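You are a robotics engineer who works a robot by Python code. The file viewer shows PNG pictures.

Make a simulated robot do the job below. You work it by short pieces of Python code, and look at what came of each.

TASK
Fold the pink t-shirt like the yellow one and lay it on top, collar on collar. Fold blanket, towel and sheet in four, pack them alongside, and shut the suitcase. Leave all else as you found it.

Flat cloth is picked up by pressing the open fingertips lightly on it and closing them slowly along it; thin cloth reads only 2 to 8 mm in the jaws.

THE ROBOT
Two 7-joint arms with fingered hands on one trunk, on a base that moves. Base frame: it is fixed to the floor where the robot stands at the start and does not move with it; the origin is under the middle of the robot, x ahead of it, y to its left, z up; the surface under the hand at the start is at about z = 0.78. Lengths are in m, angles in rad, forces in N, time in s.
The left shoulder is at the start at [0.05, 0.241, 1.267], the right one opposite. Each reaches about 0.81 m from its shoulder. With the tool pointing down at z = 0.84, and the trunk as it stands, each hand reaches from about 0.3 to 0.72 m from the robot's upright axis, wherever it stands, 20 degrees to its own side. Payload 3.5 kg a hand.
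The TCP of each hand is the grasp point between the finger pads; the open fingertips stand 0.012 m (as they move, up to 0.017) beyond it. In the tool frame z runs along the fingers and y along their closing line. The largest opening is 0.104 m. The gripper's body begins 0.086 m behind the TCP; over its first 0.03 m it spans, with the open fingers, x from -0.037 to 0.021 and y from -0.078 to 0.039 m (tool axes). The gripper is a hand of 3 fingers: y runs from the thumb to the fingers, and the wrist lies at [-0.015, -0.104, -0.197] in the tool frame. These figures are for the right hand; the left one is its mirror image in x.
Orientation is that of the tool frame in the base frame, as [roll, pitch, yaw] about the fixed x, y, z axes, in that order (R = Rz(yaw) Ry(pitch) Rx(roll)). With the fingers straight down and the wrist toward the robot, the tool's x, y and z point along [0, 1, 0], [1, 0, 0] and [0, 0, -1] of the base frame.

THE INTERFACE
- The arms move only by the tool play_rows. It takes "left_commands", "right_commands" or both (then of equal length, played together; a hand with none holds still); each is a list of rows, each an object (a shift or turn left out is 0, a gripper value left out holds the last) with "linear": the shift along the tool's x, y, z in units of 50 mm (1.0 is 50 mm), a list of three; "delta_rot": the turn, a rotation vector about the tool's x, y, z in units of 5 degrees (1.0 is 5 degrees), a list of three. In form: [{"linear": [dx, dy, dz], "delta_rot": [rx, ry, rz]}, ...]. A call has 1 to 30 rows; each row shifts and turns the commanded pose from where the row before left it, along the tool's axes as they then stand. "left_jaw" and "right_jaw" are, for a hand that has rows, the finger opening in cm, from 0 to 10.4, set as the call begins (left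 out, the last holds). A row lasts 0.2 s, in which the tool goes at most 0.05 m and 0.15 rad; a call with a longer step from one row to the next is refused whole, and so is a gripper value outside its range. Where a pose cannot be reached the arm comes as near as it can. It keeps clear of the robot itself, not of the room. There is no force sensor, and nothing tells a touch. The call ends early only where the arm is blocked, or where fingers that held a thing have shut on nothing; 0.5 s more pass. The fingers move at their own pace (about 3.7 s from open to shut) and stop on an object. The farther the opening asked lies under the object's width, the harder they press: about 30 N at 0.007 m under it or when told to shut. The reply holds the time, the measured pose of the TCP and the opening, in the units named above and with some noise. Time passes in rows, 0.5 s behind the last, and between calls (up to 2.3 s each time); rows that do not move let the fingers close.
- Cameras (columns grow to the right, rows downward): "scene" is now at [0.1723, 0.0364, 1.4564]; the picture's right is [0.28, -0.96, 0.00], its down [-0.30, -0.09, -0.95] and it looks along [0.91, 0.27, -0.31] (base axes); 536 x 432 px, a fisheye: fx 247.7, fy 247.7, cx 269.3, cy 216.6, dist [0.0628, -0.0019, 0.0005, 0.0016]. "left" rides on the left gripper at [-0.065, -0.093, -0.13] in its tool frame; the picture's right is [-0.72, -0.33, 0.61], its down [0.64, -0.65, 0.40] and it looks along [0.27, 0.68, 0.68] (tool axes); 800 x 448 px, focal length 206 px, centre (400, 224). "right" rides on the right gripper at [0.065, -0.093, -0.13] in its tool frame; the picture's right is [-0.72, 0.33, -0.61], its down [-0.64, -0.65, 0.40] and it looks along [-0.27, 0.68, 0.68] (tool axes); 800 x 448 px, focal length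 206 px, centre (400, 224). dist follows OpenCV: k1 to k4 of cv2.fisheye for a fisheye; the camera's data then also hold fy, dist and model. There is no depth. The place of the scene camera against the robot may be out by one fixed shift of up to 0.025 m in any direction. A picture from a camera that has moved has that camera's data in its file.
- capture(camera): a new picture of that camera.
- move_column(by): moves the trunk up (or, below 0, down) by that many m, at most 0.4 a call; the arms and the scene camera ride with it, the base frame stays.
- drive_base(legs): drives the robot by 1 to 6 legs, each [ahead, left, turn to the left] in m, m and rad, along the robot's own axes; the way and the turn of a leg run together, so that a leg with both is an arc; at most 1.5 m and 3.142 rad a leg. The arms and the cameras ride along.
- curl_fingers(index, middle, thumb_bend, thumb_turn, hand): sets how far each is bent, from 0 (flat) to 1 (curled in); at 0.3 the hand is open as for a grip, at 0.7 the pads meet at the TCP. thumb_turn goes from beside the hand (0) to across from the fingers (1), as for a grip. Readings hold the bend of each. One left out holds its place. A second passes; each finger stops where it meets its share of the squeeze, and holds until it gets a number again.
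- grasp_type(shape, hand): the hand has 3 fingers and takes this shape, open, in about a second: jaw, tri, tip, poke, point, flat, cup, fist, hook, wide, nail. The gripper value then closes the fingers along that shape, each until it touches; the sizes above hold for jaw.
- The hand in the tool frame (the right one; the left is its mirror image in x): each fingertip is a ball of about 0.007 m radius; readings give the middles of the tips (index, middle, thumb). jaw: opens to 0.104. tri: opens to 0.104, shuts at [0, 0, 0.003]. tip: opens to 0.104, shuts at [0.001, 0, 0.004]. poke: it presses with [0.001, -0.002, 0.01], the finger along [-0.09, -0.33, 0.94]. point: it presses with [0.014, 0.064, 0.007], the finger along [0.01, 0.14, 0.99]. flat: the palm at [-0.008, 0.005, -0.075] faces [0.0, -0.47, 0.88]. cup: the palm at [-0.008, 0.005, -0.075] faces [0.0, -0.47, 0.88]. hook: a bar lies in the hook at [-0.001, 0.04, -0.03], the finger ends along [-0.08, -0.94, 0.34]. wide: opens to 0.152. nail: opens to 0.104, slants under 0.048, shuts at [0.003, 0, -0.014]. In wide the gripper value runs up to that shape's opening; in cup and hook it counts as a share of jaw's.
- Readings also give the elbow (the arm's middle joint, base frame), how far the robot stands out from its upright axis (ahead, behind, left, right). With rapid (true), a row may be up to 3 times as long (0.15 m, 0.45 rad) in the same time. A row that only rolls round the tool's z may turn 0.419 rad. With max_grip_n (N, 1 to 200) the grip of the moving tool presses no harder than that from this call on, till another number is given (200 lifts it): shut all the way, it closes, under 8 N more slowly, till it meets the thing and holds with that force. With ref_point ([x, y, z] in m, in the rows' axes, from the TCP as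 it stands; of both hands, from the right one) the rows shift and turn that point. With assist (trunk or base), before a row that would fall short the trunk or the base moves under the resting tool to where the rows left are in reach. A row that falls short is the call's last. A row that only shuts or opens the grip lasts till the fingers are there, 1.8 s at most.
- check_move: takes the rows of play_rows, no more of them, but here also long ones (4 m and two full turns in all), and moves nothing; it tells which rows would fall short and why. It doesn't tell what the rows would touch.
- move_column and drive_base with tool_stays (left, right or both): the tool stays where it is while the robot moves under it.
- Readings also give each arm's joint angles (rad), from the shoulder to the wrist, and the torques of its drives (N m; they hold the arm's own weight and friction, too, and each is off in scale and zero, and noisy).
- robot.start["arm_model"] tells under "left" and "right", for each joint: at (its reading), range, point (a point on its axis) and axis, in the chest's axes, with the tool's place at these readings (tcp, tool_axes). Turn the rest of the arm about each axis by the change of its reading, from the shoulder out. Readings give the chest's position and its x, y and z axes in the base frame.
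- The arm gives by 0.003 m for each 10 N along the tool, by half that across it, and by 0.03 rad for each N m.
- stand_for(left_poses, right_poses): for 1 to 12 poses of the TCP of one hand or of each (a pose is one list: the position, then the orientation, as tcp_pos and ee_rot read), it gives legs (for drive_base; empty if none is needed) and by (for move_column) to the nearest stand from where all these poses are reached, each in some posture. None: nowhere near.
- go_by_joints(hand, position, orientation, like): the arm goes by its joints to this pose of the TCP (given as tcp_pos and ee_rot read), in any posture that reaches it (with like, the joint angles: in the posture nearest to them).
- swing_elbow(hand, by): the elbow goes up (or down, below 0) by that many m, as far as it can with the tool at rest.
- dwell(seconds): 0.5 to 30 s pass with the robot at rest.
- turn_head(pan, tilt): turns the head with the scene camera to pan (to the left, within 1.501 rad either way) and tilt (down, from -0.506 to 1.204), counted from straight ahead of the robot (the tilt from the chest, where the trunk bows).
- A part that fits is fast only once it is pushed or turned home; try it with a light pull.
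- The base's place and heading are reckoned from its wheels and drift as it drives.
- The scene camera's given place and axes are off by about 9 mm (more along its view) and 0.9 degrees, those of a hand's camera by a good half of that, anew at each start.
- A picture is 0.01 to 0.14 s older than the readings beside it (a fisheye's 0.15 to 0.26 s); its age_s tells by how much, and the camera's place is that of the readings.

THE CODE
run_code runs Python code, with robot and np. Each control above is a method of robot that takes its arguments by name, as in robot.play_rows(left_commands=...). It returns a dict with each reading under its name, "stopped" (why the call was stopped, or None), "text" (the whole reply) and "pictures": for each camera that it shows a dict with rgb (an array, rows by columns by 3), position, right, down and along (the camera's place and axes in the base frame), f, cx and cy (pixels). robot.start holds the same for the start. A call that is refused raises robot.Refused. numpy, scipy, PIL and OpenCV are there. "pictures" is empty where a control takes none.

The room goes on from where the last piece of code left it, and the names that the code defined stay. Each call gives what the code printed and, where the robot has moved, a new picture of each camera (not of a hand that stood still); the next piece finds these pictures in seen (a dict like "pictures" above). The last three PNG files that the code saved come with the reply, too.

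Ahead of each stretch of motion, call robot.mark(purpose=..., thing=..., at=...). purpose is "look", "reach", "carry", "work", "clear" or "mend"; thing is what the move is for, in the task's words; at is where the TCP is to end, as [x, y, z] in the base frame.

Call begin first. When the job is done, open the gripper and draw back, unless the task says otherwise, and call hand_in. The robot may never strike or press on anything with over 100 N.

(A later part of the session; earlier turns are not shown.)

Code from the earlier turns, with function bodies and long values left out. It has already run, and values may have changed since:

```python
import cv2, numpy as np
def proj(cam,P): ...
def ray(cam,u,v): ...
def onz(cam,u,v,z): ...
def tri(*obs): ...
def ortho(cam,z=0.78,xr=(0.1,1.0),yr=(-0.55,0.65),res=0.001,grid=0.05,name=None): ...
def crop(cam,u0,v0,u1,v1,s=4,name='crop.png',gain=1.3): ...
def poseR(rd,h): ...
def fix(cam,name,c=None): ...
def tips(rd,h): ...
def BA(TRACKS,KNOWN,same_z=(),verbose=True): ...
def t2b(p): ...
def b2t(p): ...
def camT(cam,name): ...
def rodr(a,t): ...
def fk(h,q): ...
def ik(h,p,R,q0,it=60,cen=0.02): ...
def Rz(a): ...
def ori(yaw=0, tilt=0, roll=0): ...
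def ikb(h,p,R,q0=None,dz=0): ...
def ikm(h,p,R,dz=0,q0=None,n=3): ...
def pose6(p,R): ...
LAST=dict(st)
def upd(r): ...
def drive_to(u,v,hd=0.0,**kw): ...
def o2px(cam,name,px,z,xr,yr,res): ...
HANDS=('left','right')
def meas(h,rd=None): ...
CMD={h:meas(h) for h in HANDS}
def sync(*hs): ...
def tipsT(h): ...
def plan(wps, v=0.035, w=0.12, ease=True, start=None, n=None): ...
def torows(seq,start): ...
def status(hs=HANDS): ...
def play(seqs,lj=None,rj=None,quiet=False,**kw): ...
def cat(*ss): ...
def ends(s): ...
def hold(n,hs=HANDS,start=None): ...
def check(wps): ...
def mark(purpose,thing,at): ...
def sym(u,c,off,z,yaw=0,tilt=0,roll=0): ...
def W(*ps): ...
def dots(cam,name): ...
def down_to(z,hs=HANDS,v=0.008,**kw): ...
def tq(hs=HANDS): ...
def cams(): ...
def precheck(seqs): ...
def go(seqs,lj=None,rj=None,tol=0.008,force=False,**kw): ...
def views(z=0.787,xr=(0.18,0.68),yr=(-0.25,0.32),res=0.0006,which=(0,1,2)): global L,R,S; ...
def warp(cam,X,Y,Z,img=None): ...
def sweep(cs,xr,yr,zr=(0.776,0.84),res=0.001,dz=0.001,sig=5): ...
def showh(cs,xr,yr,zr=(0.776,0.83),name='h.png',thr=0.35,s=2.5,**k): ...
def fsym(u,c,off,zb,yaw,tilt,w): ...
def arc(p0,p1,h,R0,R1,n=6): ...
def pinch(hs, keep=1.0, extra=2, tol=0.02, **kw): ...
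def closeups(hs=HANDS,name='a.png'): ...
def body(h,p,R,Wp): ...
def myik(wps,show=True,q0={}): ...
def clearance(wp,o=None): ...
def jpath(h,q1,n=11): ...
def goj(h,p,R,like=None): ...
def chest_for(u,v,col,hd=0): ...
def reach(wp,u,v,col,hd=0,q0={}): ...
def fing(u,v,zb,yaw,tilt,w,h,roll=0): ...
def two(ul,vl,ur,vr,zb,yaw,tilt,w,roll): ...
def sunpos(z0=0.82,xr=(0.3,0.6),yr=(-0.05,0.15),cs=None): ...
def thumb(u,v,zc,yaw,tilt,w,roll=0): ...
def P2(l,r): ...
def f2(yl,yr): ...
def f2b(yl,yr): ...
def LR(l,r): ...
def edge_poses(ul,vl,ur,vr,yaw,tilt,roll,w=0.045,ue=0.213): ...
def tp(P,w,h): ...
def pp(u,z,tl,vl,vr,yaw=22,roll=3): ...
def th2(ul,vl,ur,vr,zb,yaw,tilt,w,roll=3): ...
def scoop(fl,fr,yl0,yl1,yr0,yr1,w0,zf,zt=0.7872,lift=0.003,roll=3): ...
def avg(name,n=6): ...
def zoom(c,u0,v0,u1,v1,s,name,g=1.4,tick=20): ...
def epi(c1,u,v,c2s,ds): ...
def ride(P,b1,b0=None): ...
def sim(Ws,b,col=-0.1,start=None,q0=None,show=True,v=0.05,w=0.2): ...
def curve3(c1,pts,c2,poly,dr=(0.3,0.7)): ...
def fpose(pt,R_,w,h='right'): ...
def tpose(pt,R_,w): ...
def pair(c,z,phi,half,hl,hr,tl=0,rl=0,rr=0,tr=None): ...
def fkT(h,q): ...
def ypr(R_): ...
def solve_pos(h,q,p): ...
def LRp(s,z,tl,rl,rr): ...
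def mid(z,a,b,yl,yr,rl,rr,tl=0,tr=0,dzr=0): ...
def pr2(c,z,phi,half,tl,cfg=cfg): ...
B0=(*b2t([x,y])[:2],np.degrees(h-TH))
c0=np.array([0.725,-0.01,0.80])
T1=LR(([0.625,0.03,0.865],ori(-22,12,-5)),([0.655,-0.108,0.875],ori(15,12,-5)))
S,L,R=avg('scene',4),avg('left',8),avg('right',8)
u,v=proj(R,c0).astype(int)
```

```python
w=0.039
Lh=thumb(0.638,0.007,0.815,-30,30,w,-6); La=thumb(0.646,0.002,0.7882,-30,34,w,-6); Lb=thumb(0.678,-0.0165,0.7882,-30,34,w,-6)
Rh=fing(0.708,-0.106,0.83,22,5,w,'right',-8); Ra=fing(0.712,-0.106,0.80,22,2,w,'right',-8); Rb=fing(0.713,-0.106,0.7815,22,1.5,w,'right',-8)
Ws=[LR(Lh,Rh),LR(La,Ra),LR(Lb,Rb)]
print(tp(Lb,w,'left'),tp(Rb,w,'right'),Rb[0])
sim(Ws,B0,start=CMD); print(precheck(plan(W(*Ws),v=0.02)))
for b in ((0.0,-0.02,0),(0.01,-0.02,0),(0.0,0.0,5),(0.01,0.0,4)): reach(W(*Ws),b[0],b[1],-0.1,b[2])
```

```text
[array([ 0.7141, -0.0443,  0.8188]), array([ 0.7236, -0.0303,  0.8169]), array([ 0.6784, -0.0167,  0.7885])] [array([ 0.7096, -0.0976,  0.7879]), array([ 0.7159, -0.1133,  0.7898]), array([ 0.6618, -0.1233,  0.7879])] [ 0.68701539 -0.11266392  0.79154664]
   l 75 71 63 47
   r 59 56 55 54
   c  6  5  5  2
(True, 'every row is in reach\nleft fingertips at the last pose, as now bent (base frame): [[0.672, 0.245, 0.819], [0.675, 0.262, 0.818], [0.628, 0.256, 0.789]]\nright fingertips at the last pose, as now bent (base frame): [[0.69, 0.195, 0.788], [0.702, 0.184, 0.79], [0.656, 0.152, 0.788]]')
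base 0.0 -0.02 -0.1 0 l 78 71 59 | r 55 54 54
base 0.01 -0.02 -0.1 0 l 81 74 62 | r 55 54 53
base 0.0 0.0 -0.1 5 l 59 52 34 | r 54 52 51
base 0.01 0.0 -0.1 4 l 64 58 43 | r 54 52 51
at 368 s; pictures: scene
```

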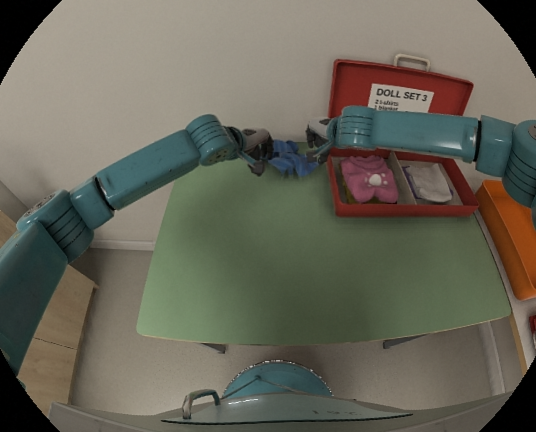

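```python
w=0.039
Lh=fing(0.684,-0.015,0.838,-30,17,w,'left',-6); Lb=fing(0.690,-0.020,0.7985,-30,17,w,'left',-6)
Rh=fing(0.710,-0.106,0.825,22,4,w,'right',-8); Rb=fing(0.713,-0.106,0.7812,22,1.5,w,'right',-8)
print(tp(Lb,w,'left'))
Ws=[LR(Lh,Rh),LR(Lb,Rb)]; sim(Ws,B0,start=CMD)
go(plan(W(*Ws),v=0.02),tol=0.012)
S,L,R=avg('scene',2),avg('left',4),avg('right',4)
zoom(L,370,150,550,330,5,'a.png',2.0,20); zoom(R,250,150,450,330,5,'b.png',1.6,20);
```

```text
[array([ 0.6851, -0.0274,  0.8071]), array([ 0.6941, -0.0132,  0.8049]), array([0.6435, 0.0036, 0.7912])]
   l 65 56
   r 54 53
   c  5  4
t 370.1 rows 7
  left p [ 0.6652 -0.009   0.8022] err mm [-0.5 -0.1  0.2] rot err deg [ 0.1  0.  -0.3] w 0.0392 tips z [0.8074 0.8049 0.791 ] bend [0.55, 0.54, 0.55, 1.0]
  right p [ 0.6868 -0.1124  0.7924] err mm [-0.2  0.2  1.2] rot err deg [ 0.2 -0.2  0. ] w 0.0396 tips z [0.7886 0.7906 0.788 ] bend [0.55, 0.55, 0.55, 1.0]
at 370 s; pictures: scene, right, left, a.png, b.png
```

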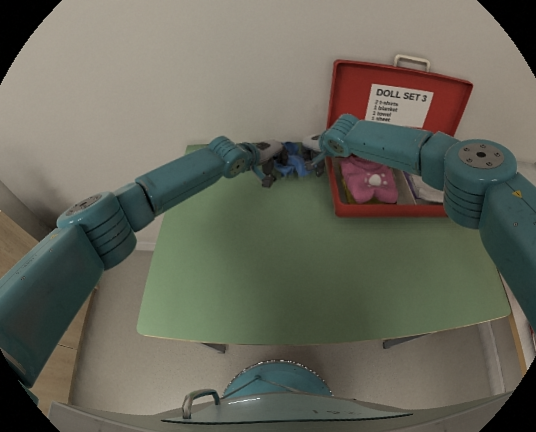

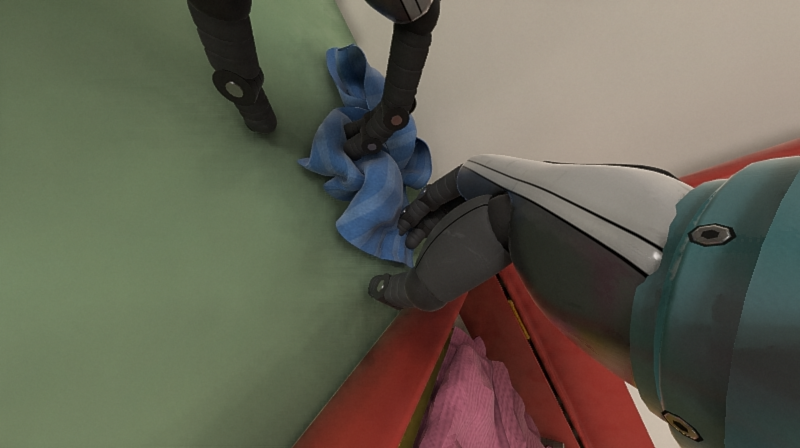

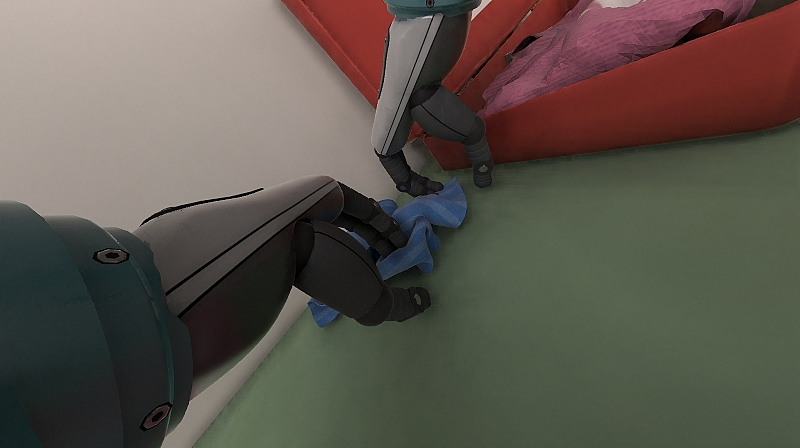

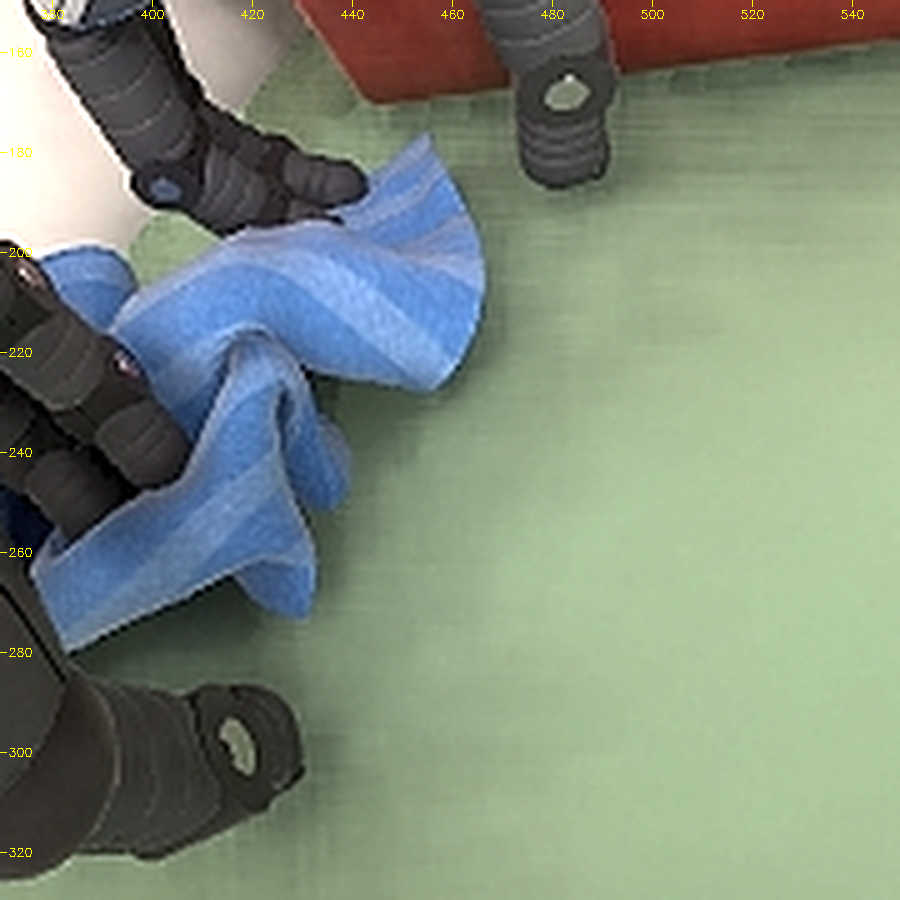

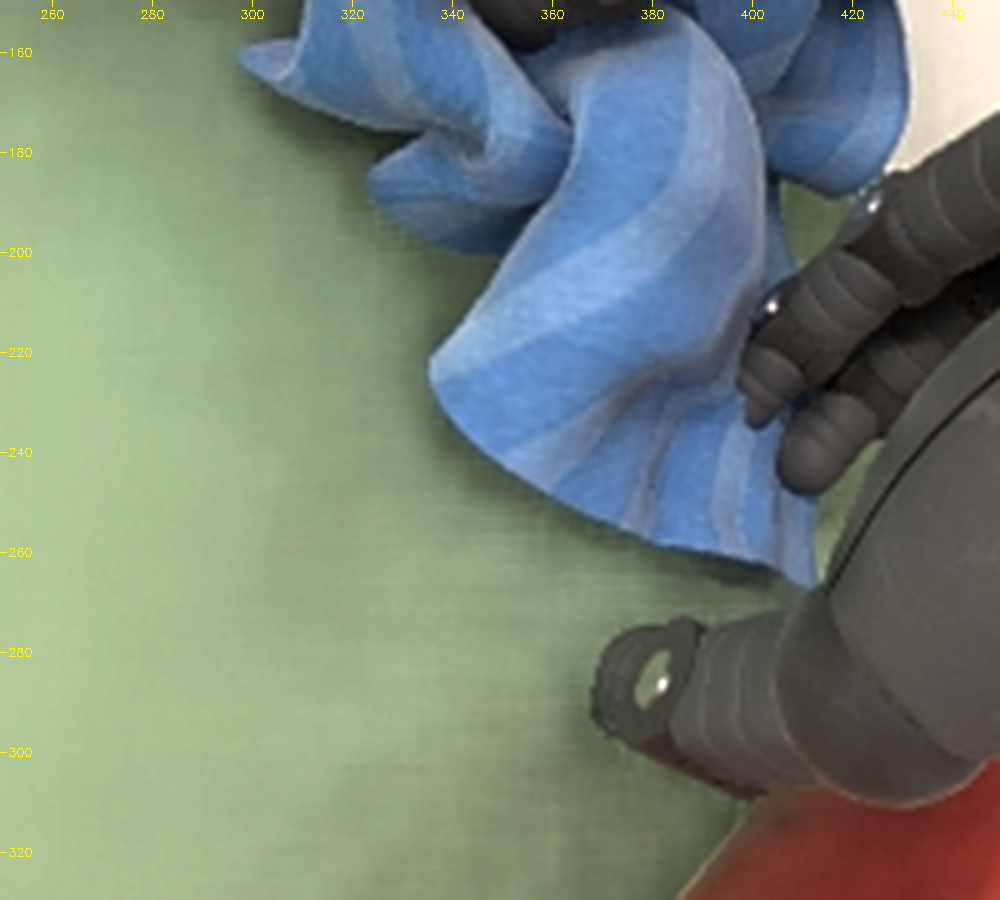

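```python
seq={h:[] for h in HANDS}; n=7
for i in range(1,n+4):
    f=min(1,max(0,i-0.5)/(n-0.5)); w=0.039*(1-f); k=min(1,i/2)
    zf=0.8055-0.0085*f; tl=17+(np.degrees(np.arcsin((zf-0.7872+0.001)/(w+0.0155)))-17)*k; tl=min(tl,34)
    seq['left'].append(fing(0.690-0.004*f,-0.020+0.001*f,zf-0.007,-30,tl,w,'left',-6))
    zr=0.7884+0.002*max(0,1-w/0.02); tr=min(np.degrees(np.arcsin((zr-0.7868+0.0005)/(w+0.0155))),1.5+2.2*i)
    seq['right'].append(fing(0.713-0.002*f,-0.106-0.001*f,zr-0.007,22,tr,w,'right',-8))
print([tp(seq[h][-1],0,h) for h in HANDS])
go(seq,lj=0,rj=0,tol=0.02,max_grip_n=15); print(LAST['left_fingertips'],LAST['right_fingertips'])
S,L,R=avg('scene',2),avg('left',4),avg('right',4)
zoom(L,370,150,550,330,5,'a.png',2.0,20); zoom(R,250,130,450,310,5,'b.png',1.6,20);
```

```text
[[array([ 0.6808, -0.0262,  0.7984]), array([ 0.6903, -0.0123,  0.7965]), array([ 0.6731, -0.0148,  0.7899])], [array([ 0.7078, -0.0986,  0.7899]), array([ 0.7136, -0.1144,  0.7917]), array([ 0.6962, -0.1096,  0.7872])]]
t 372.7 rows 10
  left p [ 0.6772 -0.0167  0.7981] err mm [-0.3  0.4  1.3] rot err deg [ 0.1 -0.1 -0.4] w 0.0 tips z [0.7974 0.7937 0.7891] bend [0.67, 0.71, 0.7, 1.0]
  right p [ 0.7023 -0.1064  0.7951] err mm [-0.2  0.2  2.9] rot err deg [0.1 0.1 0.1] w 0.0 tips z [0.7913 0.7925 0.789 ] bend [0.7, 0.71, 0.7, 1.0]
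[[-0.005, 0.0052, 0.0049], [0.0103, 0.0019, 0.0056], [-0.0003, -0.0084, 0.0053]] [[0.007, 0.0022, 0.0036], [-0.0117, 0.0006, 0.0045], [-0.0006, -0.0066, 0.0046]]
at 374 s; pictures: scene, right, left, a.png, b.png
```

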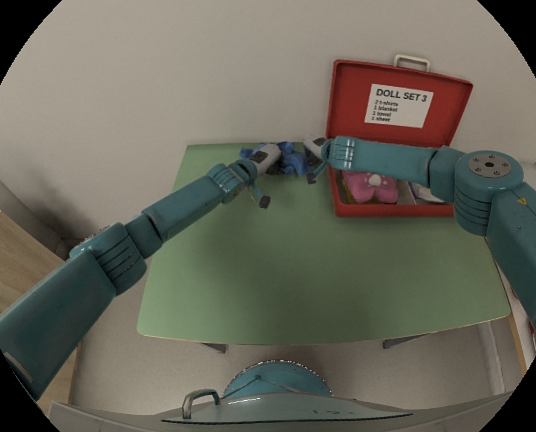

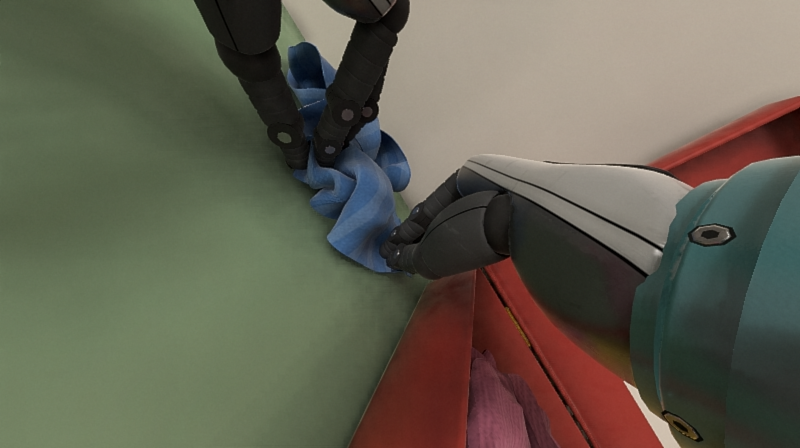

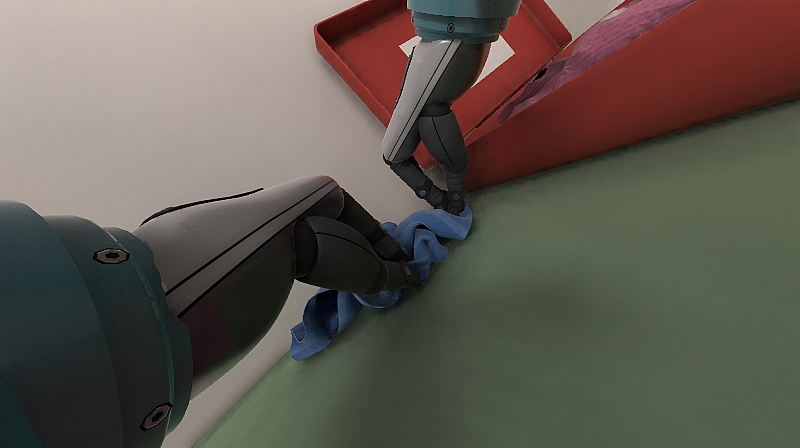

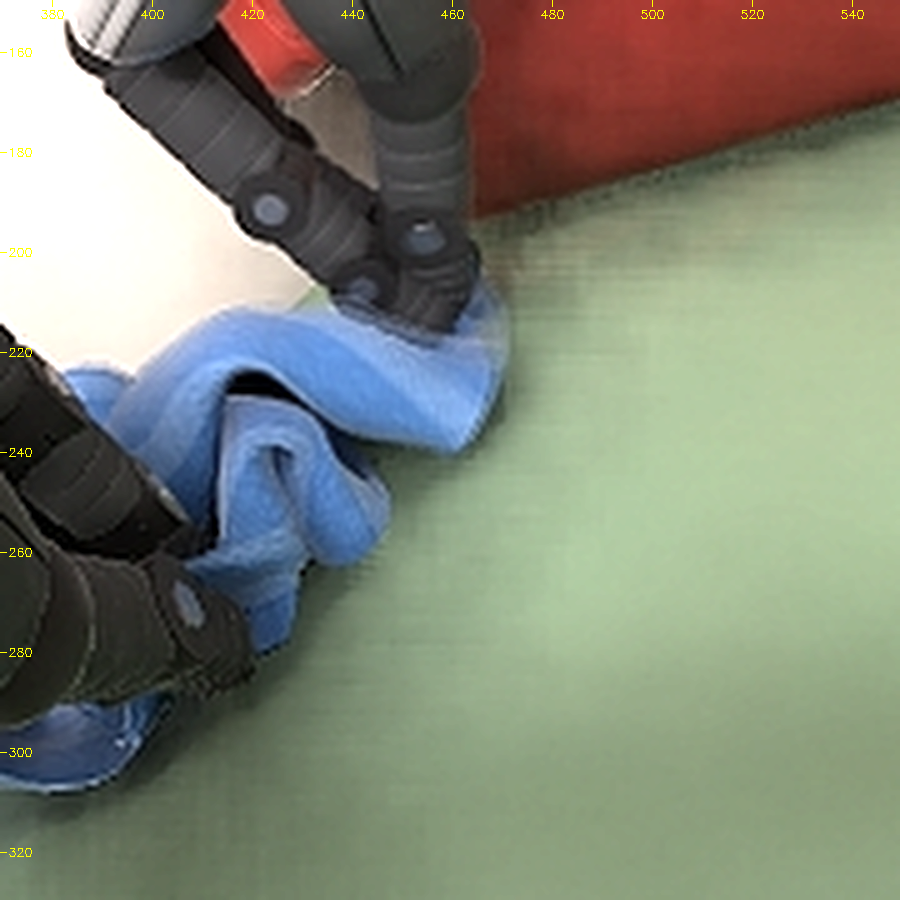

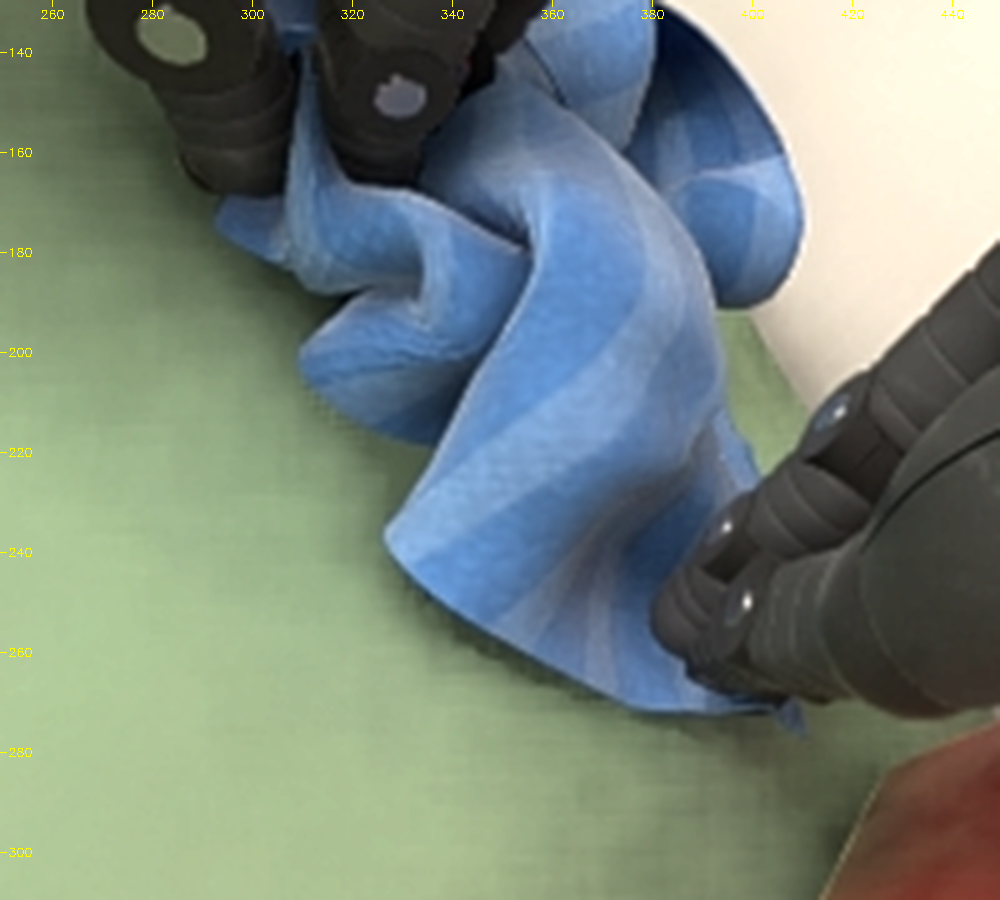

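```python
mark('work','sheet',[0.66,0.0,0.83])
P=LR((CMD['left'][0]+[-0.015,0.02,0.03],CMD['left'][1]),(CMD['right'][0]+[-0.004,0.004,0.026],CMD['right'][1]))
go(plan(W(P),v=0.012),tol=0.012); print(LAST['left_fingertips'],LAST['right_fingertips'])
S,L,R=avg('scene',2),avg('left',4),avg('right',4)
zoom(L,370,150,550,330,5,'a.png',2.0,20); zoom(R,250,130,450,330,5,'b.png',1.6,20);
```

```text
t 375.7 rows 6
  left p [0.6623 0.0035 0.827 ] err mm [-0.2  0.5  0.2] rot err deg [ 0.1 -0.1 -0.4] w 0.0 tips z [0.8266 0.8226 0.8178] bend [0.67, 0.71, 0.7, 1.0]
  right p [ 0.699  -0.1032  0.8189] err mm [ 0.5 -0.6  0.7] rot err deg [ 0.1 -0.  -0. ] w 0.0 tips z [0.8142 0.8172 0.8187] bend [0.7, 0.7, 0.73, 1.0]
[[-0.0017, 0.0052, 0.0042], [0.0103, 0.0019, 0.0056], [0.0012, -0.0088, 0.0051]] [[0.0084, 0.0034, 0.0047], [-0.0117, 0.0035, 0.0044], [-0.0019, -0.0019, -0.0001]]
at 376 s; pictures: scene, right, left, a.png, b.png
```

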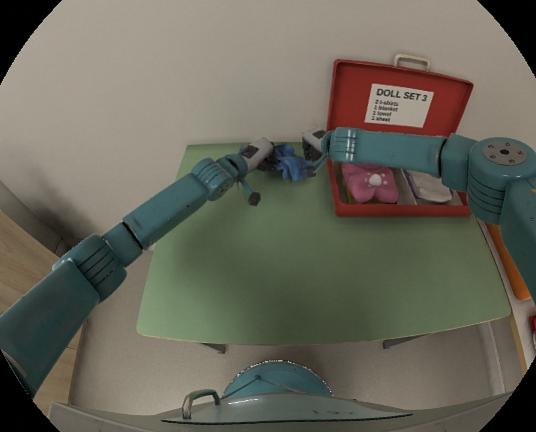

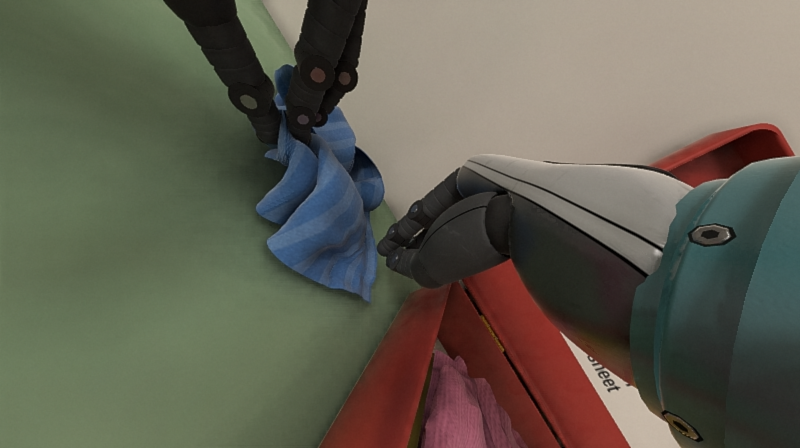

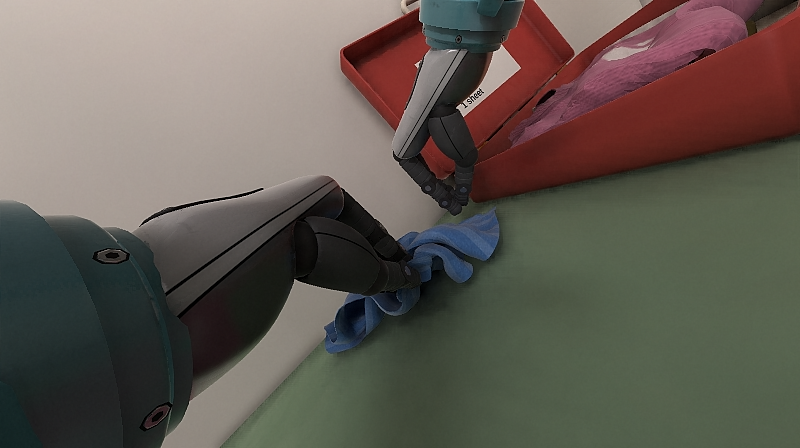

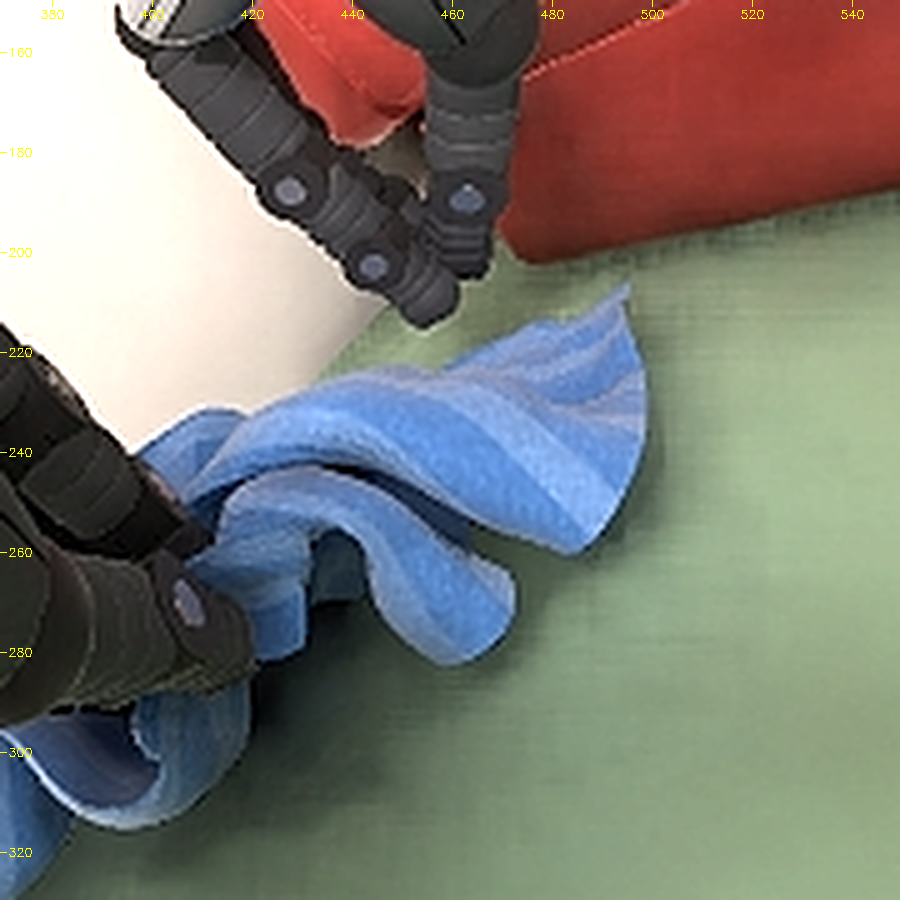

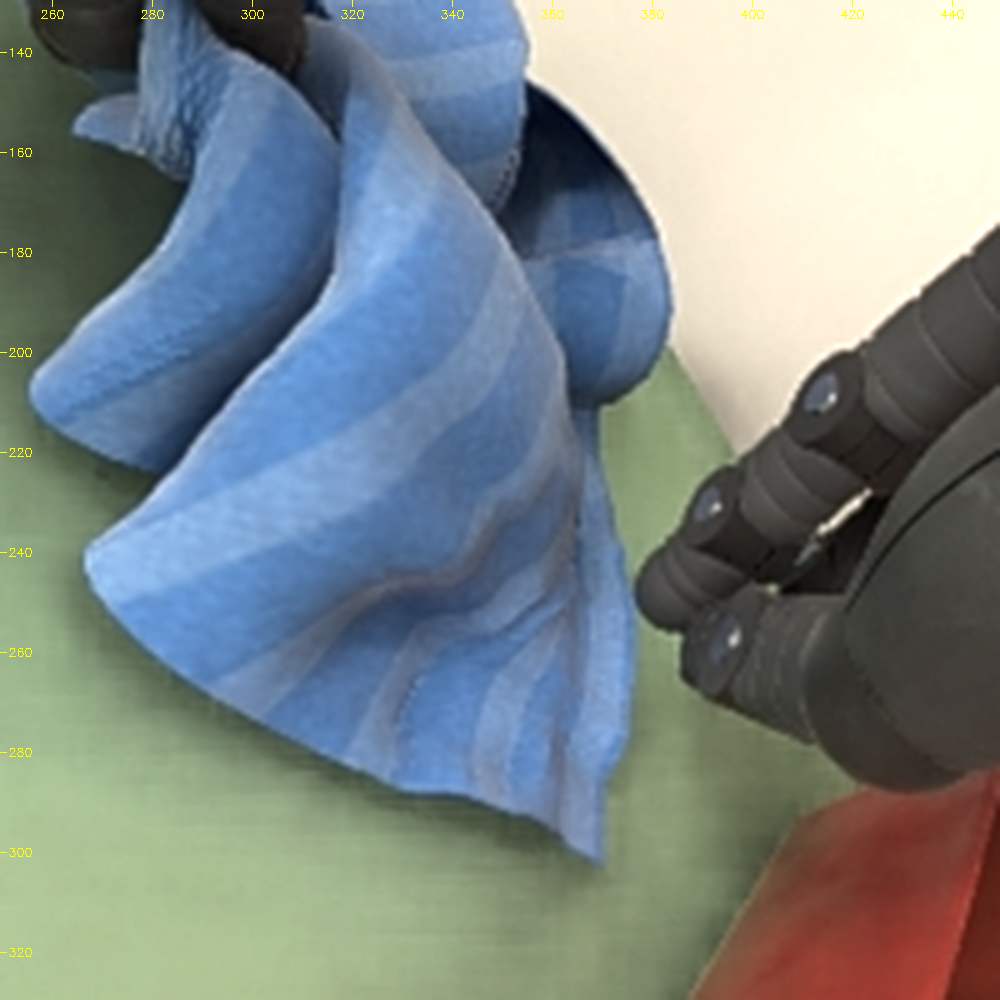

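```python
mark('mend','sheet',[0.62,-0.04,0.86])
Ws=[LR(([0.635,0.055,0.865],ori(-25,25,-4)),([0.675,-0.095,0.86],ori(18,12,0))),LR(([0.585,0.11,0.905],ori(-20,15,0)),([0.60,-0.075,0.875],ori(12,12,20)))]
go(plan(W(*Ws),v=0.02),rj=4,tol=0.012); print(LAST['left_fingertips'])
S,L,R=avg('scene',4),avg('left',4),avg('right',4)
zoom(S,215,110,330,200,8,'a.png',1.6,10)
```

```text
t 378.0 rows 10
  left p [0.5851 0.1101 0.9053] err mm [0.1 0.1 0.3] rot err deg [-0.1 -0.2 -0.3] w 0.0 tips z [0.9026 0.9004 0.8981] bend [0.67, 0.71, 0.7, 1.0]
  right p [ 0.5995 -0.0756  0.8754] err mm [-0.5 -0.6  0.4] rot err deg [-0.1 -0.   0. ] w 0.0389 tips z [0.8792 0.8736 0.8669] bend [0.54, 0.55, 0.54, 1.0]
[[-0.0017, 0.0052, 0.0042], [0.0103, 0.0019, 0.0056], [0.0002, -0.0082, 0.0052]]
at 378 s; pictures: scene, right, left, a.png
```

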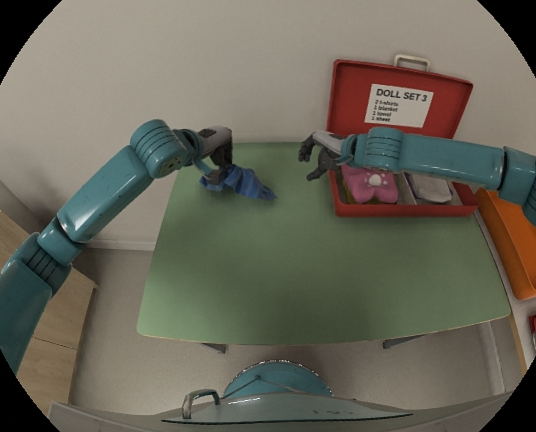

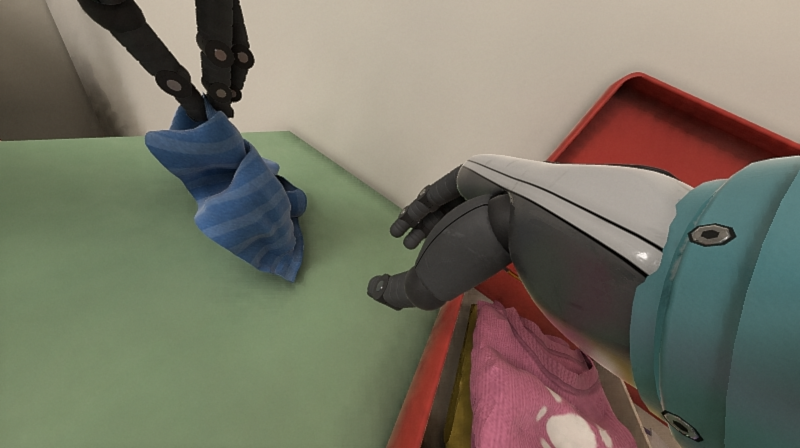

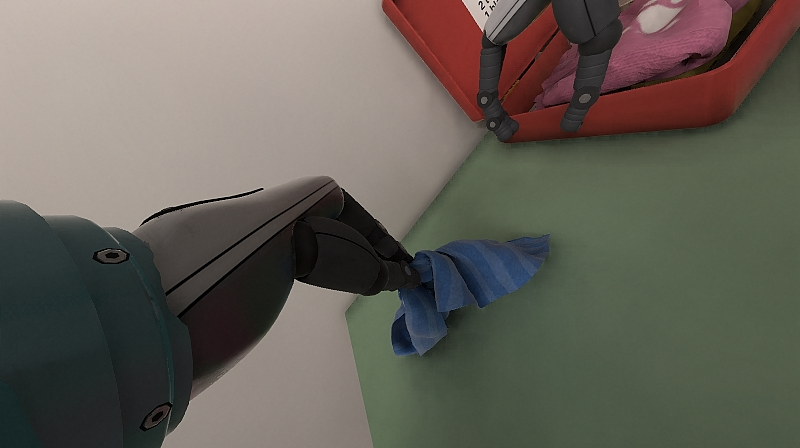

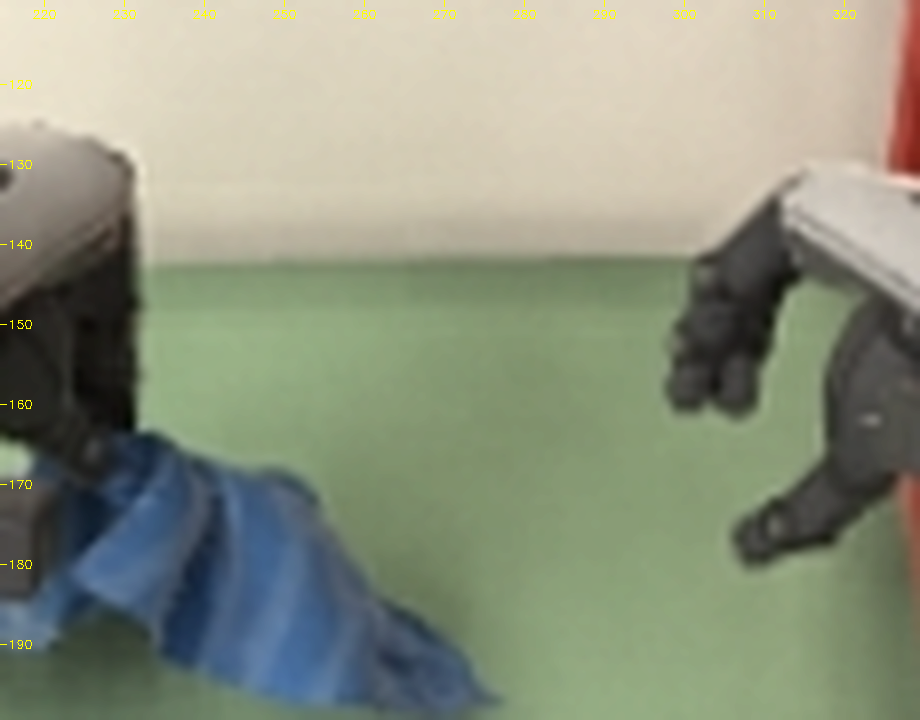

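```python
zoom(L,370,210,570,370,5,'a.png',2.0,20); zoom(R,130,80,330,300,4,'b.png',1.7,20)
print('T',tri((L,549,234),(R,295,282),(S,276,197)))
```

```text
T (array([ 0.5751773 , -0.00314249,  0.78821356]), [0.0024, 0.0025, 0.0044])
at 378 s; pictures: a.png, b.png
```

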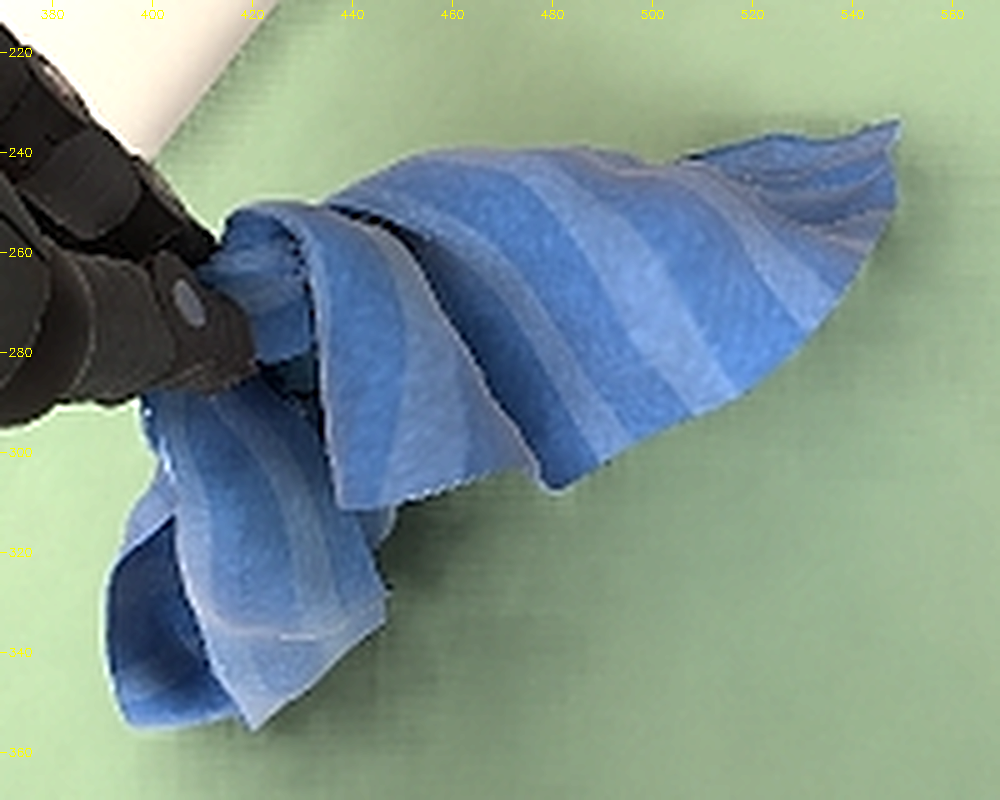

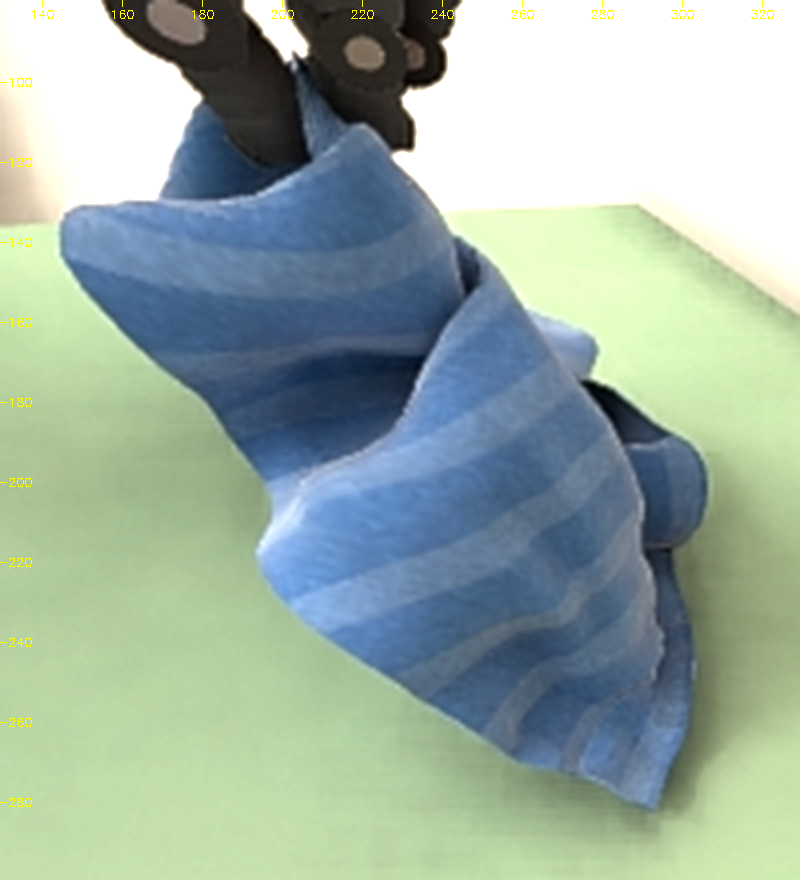

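```python
Ws=[LR(([0.55,0.13,1.02],ori(-15,15,0)),([0.555,-0.07,0.905],ori(8,5,60)))]
sim(Ws,B0,start=CMD)
go(plan(W(*Ws),v=0.02,w=0.1),tol=0.012); print(LAST['left_fingertips'])
for i in range(3): S,L,R=avg('scene',4),avg('left',2),avg('right',2)
zoom(S,185,100,320,210,7,'a.png',1.6,10)
```

```text
l 63 57 51 47
   r 76 73 63 51
   c 14 15 17 18
t 380.8 rows 10
  left p [0.5501 0.1302 1.0204] err mm [0.1 0.2 0.4] rot err deg [-0.2  0.1 -0.3] w 0.0 tips z [1.0177 1.0155 1.0133] bend [0.67, 0.71, 0.7, 1.0]
  right p [ 0.5552 -0.0706  0.9058] err mm [ 0.2 -0.6  0.8] rot err deg [-0.   0.1 -0.1] w 0.0389 tips z [0.9113 0.8958 0.9022] bend [0.54, 0.55, 0.54, 1.0]
[[-0.0017, 0.0052, 0.0042], [0.0103, 0.0019, 0.0056], [0.0002, -0.0082, 0.0052]]
at 383 s; pictures: scene, right, left, a.png
```

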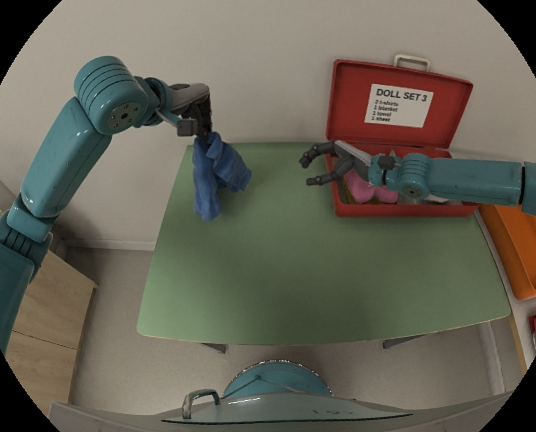

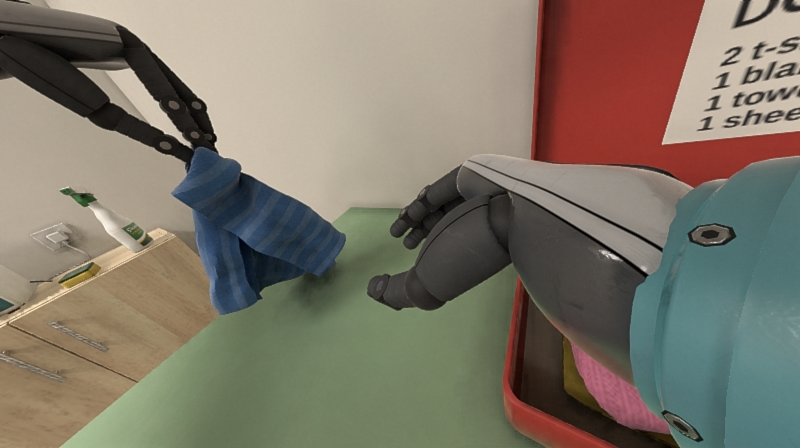

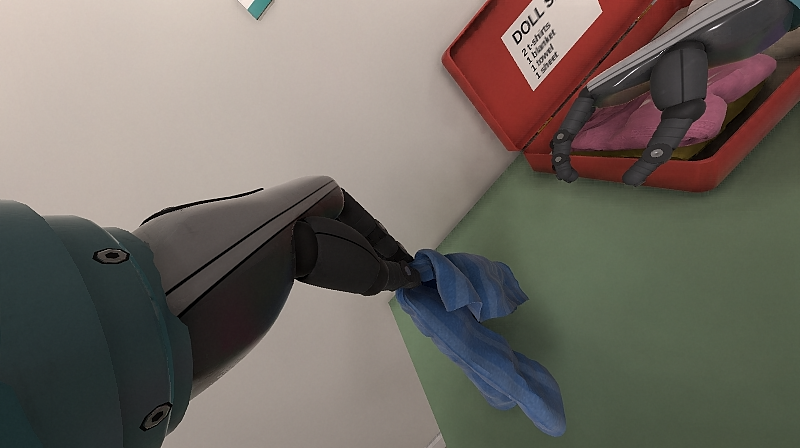

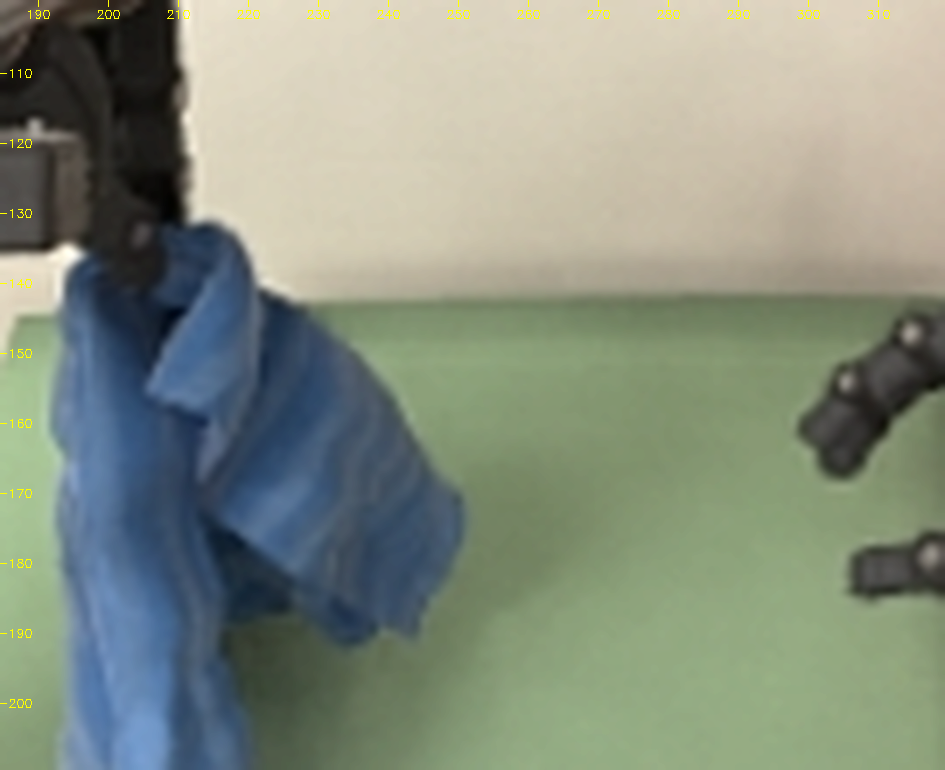

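```python
import inspect
status()
```

```text
  left p [0.5501 0.1302 1.0204] err mm [0.1 0.2 0.4] rot err deg [-0.2  0.1 -0.3] w 0.0 tips z [1.0177 1.0155 1.0133] bend [0.67, 0.71, 0.7, 1.0]
  right p [ 0.5552 -0.0706  0.9058] err mm [ 0.2 -0.6  0.8] rot err deg [-0.   0.1 -0.1] w 0.0389 tips z [0.9113 0.8958 0.9022] bend [0.54, 0.55, 0.54, 1.0]
at 383 s; pictures: none, as the robot has not moved
```

```python
import dis
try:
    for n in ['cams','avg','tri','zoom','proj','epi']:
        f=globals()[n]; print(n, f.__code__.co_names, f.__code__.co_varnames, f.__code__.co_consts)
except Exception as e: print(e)
from PIL import Image
S=avg('scene',6); Lc=avg('left',4); Rc=avg('right',4)
print(S.keys())
Image.fromarray(np.clip(S['rgb'],0,255).astype('uint8')).resize((1072,864),Image.LANCZOS).save('s.png')
Image.fromarray(np.clip(Lc['rgb'],0,255).astype('uint8')).resize((1600,896),Image.LANCZOS).save('l.png')
Image.fromarray(np.clip(Rc['rgb'],0,255).astype('uint8')).resize((1600,896),Image.LANCZOS).save('r.png')
```

```text
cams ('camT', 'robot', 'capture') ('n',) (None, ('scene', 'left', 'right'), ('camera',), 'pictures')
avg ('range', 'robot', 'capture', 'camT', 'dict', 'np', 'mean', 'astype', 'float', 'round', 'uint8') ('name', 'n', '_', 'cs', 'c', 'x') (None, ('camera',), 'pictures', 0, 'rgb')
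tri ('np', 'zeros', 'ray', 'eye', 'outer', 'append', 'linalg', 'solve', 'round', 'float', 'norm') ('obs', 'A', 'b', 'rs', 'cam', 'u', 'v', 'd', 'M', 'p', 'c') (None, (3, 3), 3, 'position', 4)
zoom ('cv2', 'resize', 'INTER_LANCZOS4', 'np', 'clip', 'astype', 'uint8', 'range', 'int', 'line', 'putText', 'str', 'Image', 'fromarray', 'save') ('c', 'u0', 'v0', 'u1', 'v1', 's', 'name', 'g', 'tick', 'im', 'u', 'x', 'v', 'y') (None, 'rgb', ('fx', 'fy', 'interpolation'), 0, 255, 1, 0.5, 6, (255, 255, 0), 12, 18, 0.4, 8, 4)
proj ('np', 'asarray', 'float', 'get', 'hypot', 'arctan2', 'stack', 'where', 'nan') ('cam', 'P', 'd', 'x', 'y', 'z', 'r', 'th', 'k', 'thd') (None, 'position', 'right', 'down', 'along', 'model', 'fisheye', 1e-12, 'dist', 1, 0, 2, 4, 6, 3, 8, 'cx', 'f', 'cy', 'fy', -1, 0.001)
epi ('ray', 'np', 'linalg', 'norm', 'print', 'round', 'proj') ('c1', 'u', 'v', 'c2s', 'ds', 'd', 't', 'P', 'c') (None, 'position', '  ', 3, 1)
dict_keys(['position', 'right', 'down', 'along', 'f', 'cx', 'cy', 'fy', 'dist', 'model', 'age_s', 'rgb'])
at 383 s; pictures: s.png, l.png, r.png
```

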